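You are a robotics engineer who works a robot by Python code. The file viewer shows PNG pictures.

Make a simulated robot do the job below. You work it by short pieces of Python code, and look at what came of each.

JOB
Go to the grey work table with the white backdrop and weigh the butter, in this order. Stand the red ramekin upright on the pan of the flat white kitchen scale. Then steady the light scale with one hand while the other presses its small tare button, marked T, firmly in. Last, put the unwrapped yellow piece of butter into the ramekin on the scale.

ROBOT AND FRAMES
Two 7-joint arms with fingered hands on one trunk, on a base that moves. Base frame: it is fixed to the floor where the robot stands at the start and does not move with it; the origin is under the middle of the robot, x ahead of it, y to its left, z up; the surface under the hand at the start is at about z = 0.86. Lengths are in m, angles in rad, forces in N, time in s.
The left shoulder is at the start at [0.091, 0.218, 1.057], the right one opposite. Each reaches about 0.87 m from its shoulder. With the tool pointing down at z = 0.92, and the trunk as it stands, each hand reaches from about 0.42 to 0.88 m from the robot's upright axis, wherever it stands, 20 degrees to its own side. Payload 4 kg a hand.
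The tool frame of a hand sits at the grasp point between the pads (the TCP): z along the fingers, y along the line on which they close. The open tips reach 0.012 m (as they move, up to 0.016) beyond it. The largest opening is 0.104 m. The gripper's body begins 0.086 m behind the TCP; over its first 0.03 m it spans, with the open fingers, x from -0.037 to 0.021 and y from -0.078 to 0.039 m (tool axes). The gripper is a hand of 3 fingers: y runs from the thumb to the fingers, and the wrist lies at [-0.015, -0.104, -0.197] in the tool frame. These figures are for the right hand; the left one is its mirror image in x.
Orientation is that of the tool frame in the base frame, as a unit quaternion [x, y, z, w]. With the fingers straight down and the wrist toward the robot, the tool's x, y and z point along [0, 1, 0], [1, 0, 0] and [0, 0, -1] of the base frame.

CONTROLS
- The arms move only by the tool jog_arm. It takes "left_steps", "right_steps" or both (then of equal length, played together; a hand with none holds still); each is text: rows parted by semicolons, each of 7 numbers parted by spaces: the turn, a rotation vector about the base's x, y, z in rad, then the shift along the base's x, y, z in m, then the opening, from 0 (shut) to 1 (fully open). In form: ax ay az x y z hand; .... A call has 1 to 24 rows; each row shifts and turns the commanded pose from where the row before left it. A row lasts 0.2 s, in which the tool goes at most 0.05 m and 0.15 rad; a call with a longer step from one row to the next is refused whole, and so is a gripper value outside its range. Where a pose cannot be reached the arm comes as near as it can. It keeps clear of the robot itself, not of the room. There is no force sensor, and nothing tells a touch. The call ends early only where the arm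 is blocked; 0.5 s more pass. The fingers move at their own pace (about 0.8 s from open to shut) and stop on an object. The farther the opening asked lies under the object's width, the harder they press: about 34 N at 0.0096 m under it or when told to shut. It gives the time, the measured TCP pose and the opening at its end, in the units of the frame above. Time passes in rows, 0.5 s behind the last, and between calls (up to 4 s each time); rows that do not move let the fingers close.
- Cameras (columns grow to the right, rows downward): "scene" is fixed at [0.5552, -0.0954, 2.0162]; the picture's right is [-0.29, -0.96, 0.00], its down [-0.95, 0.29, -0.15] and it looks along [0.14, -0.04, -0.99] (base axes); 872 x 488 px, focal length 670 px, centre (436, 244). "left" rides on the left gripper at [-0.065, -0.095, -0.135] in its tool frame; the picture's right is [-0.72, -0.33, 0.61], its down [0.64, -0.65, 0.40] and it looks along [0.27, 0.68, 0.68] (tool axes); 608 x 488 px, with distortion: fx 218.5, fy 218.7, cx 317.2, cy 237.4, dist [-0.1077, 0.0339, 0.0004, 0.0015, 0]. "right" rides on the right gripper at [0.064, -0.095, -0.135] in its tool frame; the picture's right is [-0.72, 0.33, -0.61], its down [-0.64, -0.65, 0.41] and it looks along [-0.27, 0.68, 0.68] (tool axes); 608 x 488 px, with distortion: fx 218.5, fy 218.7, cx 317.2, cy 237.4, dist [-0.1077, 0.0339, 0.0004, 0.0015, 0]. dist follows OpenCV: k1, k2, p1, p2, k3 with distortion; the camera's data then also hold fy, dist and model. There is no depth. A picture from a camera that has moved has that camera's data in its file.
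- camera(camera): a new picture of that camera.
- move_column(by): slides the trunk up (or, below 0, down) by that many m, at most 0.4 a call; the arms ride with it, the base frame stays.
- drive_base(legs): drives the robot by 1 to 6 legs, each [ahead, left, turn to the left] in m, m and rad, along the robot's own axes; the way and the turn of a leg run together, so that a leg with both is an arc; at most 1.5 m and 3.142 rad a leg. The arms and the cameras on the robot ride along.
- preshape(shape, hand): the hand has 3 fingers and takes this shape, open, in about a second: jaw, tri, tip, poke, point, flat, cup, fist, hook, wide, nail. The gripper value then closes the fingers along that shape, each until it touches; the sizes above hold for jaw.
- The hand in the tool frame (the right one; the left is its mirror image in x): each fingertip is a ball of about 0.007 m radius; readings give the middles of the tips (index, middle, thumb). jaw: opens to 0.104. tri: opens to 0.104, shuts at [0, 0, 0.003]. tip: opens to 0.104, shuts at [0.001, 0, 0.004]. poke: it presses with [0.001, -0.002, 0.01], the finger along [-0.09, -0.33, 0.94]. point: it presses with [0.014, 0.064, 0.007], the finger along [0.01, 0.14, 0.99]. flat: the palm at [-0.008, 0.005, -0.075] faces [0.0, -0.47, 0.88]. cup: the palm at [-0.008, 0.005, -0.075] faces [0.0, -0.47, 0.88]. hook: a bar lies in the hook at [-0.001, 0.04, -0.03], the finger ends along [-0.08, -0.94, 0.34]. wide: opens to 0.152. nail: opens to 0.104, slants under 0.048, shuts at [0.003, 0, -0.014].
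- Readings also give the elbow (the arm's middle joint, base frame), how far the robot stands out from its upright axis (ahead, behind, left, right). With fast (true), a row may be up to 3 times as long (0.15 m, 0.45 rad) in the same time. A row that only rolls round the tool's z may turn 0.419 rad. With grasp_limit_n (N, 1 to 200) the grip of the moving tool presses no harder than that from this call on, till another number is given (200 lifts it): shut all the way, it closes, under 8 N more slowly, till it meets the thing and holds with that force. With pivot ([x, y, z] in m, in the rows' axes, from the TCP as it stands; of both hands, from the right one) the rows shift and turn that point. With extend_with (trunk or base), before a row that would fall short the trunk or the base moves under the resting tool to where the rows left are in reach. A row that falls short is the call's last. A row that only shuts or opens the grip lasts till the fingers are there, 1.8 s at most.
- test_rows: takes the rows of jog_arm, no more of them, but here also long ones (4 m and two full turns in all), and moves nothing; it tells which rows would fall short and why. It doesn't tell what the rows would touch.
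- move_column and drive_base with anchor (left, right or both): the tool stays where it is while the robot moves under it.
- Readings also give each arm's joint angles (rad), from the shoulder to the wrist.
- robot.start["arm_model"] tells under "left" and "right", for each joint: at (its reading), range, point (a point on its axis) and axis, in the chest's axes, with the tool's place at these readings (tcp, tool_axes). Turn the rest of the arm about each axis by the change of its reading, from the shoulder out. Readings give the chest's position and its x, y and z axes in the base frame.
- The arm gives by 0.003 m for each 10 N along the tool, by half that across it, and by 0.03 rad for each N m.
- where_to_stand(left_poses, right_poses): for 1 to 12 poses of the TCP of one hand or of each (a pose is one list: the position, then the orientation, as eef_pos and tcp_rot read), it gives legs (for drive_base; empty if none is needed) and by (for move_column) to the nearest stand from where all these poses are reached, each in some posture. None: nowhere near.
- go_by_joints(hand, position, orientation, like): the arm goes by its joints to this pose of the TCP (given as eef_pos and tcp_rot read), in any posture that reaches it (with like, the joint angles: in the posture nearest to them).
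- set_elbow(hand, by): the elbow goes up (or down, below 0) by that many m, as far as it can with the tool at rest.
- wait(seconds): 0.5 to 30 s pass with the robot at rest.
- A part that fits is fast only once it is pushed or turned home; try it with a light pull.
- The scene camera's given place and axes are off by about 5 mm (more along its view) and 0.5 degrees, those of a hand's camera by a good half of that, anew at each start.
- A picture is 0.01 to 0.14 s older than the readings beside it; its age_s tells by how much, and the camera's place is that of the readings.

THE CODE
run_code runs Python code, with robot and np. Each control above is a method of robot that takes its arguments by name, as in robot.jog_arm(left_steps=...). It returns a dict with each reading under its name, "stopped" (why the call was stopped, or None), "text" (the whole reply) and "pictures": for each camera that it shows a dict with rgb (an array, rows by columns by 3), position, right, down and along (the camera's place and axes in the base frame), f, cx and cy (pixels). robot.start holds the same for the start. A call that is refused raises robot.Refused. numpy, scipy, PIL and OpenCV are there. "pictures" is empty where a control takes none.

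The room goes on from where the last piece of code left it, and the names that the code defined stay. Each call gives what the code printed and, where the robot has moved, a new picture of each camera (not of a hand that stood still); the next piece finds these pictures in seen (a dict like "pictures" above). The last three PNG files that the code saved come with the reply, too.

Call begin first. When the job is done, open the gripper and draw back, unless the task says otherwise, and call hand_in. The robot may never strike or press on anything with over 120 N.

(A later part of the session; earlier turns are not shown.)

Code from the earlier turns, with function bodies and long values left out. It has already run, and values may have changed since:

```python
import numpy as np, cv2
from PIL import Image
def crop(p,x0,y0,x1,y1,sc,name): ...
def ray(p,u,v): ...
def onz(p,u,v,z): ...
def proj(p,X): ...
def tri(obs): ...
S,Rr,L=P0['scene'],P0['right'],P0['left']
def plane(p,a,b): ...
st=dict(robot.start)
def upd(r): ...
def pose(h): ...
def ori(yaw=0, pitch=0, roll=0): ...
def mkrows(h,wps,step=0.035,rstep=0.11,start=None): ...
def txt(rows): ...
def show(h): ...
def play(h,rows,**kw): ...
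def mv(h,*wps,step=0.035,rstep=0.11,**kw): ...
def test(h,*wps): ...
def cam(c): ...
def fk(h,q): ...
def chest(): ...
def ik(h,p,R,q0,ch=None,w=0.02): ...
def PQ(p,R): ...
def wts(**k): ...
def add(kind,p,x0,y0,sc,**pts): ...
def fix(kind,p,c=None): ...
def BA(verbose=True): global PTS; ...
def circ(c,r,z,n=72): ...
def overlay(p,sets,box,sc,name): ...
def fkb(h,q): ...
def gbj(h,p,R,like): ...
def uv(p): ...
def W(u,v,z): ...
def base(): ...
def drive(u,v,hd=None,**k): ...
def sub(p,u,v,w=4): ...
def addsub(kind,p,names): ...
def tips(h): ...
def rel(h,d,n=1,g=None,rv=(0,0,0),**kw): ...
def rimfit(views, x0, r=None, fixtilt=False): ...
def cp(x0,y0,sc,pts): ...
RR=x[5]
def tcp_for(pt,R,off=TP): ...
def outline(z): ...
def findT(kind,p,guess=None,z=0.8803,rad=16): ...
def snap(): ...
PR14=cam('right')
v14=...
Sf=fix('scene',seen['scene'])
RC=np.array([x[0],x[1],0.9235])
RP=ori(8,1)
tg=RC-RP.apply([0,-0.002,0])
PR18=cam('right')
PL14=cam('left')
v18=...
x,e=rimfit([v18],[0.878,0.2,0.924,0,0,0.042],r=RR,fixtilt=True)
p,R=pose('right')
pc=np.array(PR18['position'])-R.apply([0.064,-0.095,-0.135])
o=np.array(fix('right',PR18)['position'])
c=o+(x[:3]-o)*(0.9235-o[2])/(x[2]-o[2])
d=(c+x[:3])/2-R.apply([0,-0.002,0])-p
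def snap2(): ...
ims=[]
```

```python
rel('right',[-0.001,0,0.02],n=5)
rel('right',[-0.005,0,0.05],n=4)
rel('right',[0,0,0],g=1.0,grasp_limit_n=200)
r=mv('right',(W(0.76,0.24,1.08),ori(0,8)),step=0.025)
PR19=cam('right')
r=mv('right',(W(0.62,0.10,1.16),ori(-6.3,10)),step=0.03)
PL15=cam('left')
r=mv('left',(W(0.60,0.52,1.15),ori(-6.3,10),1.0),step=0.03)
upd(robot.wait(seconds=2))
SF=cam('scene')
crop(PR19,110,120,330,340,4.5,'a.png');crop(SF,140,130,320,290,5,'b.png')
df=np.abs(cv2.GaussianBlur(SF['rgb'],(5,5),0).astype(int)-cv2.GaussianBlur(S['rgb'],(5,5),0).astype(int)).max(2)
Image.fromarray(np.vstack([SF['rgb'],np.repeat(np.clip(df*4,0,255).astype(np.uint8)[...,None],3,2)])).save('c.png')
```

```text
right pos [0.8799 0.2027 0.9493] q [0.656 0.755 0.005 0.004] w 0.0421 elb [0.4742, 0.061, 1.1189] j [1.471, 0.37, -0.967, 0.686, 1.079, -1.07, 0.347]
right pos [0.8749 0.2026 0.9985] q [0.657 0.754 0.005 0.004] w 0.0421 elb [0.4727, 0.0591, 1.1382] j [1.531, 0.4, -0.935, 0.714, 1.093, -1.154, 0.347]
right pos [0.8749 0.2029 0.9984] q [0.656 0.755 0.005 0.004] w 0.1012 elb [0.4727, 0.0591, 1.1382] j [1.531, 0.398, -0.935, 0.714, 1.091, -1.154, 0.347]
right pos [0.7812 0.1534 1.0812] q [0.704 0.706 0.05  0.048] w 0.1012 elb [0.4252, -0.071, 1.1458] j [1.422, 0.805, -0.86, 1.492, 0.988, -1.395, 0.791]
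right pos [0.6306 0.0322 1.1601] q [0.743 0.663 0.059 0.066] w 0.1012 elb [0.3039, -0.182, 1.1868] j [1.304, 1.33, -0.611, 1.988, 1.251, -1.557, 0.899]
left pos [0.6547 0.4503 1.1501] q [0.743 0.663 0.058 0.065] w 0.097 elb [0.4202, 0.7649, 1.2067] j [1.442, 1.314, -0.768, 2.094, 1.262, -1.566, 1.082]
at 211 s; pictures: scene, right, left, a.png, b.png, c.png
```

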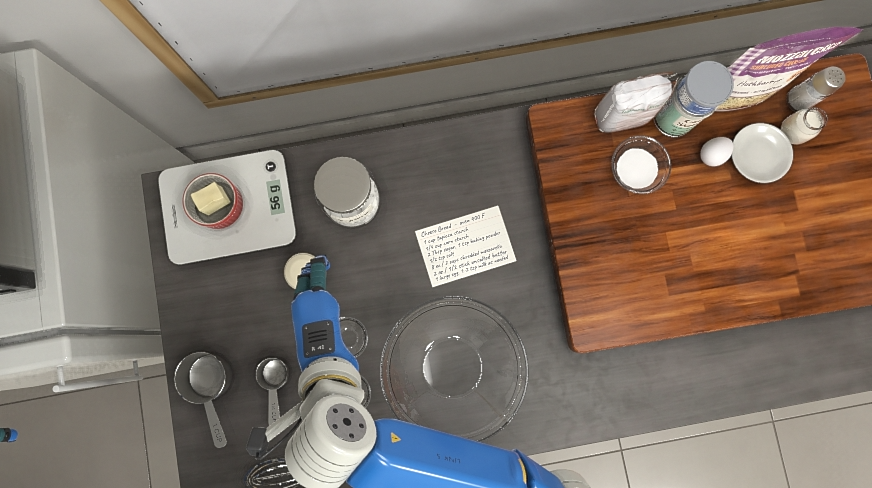

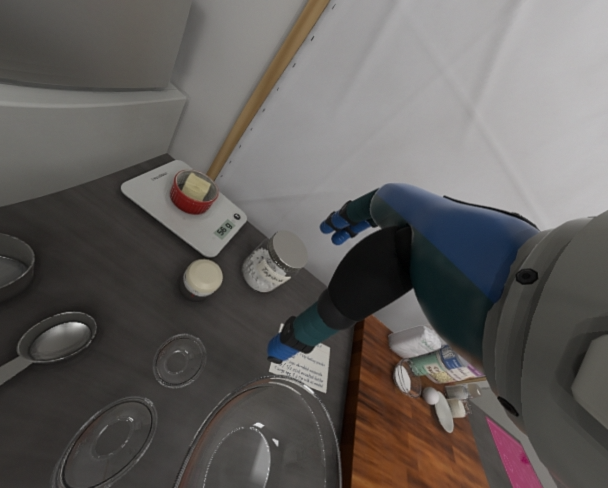

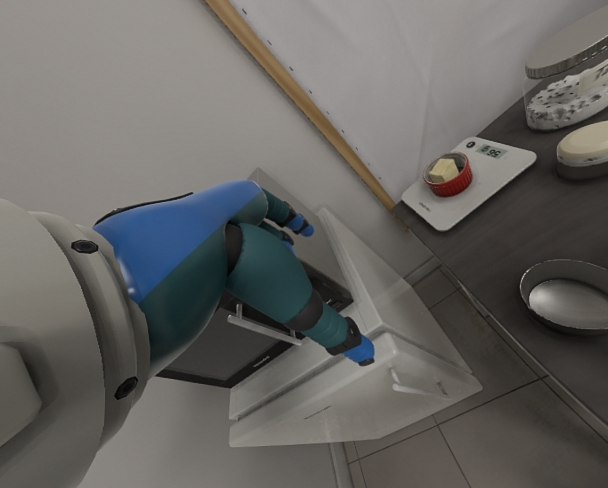

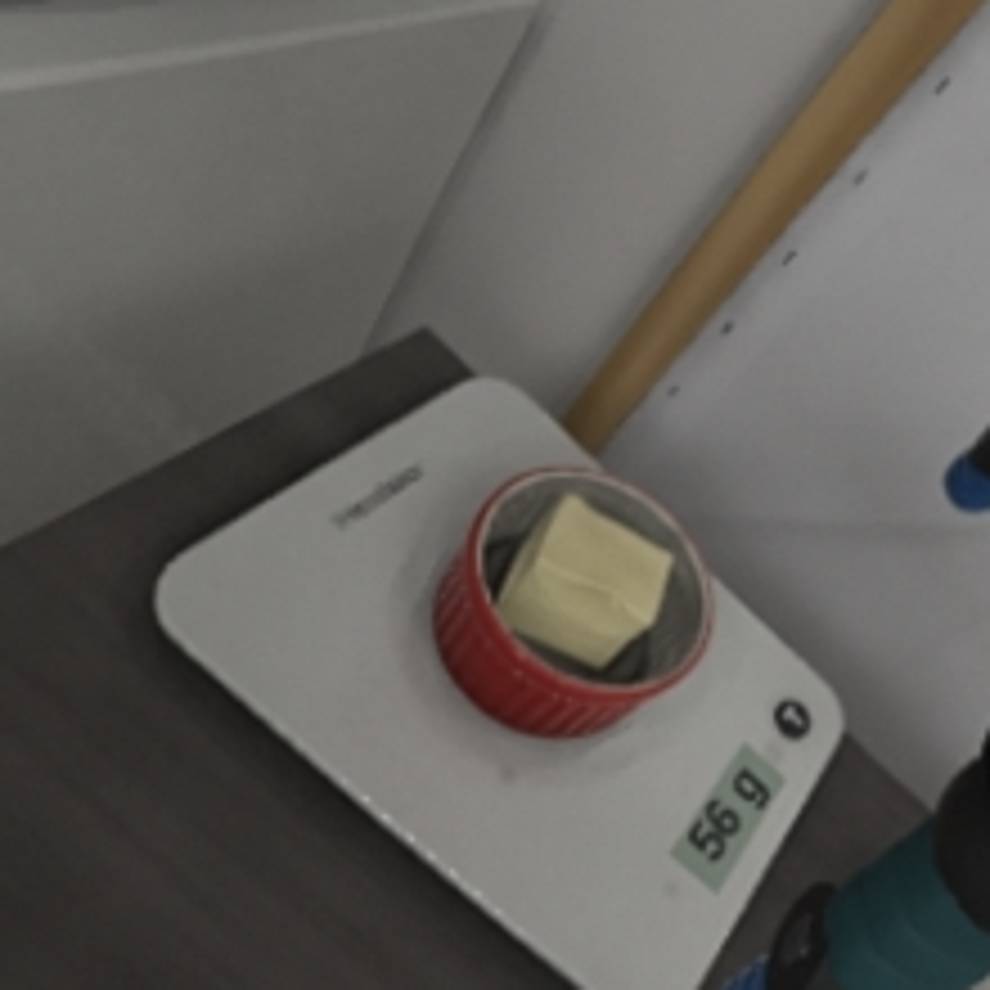

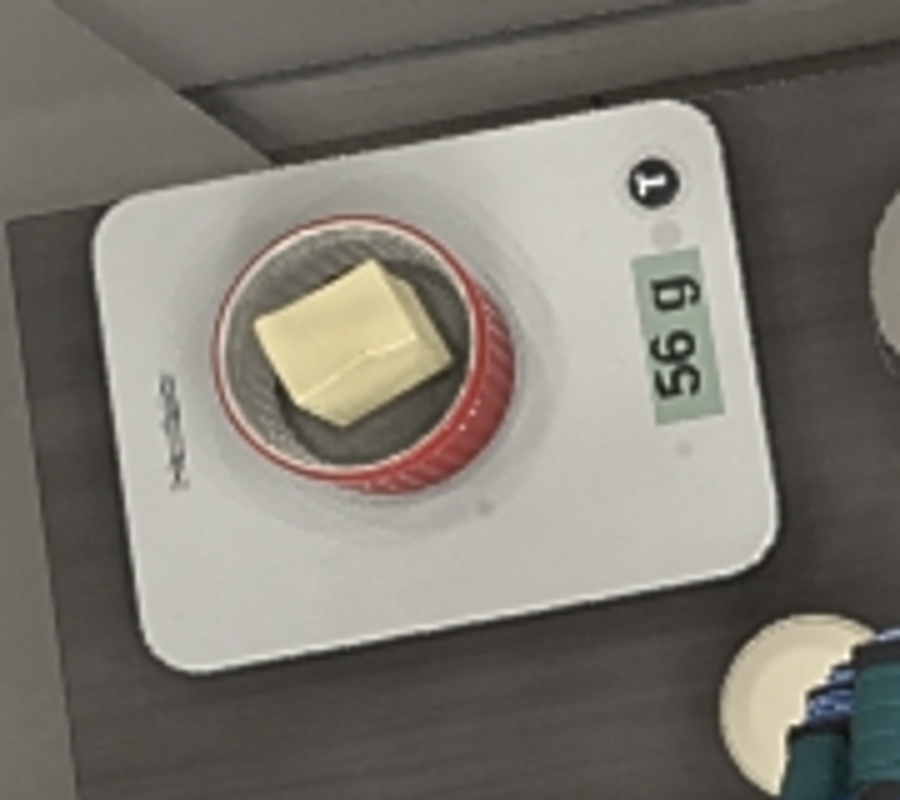

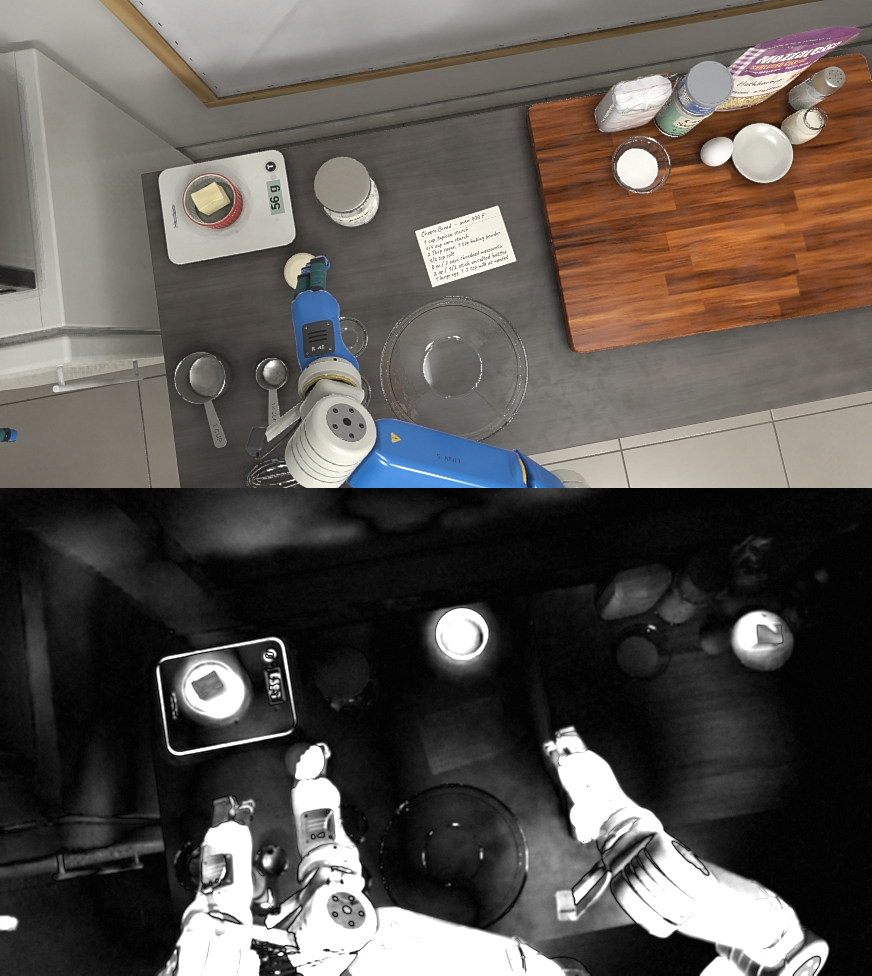

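Request:
hand_in()

```text
Handed in.
```

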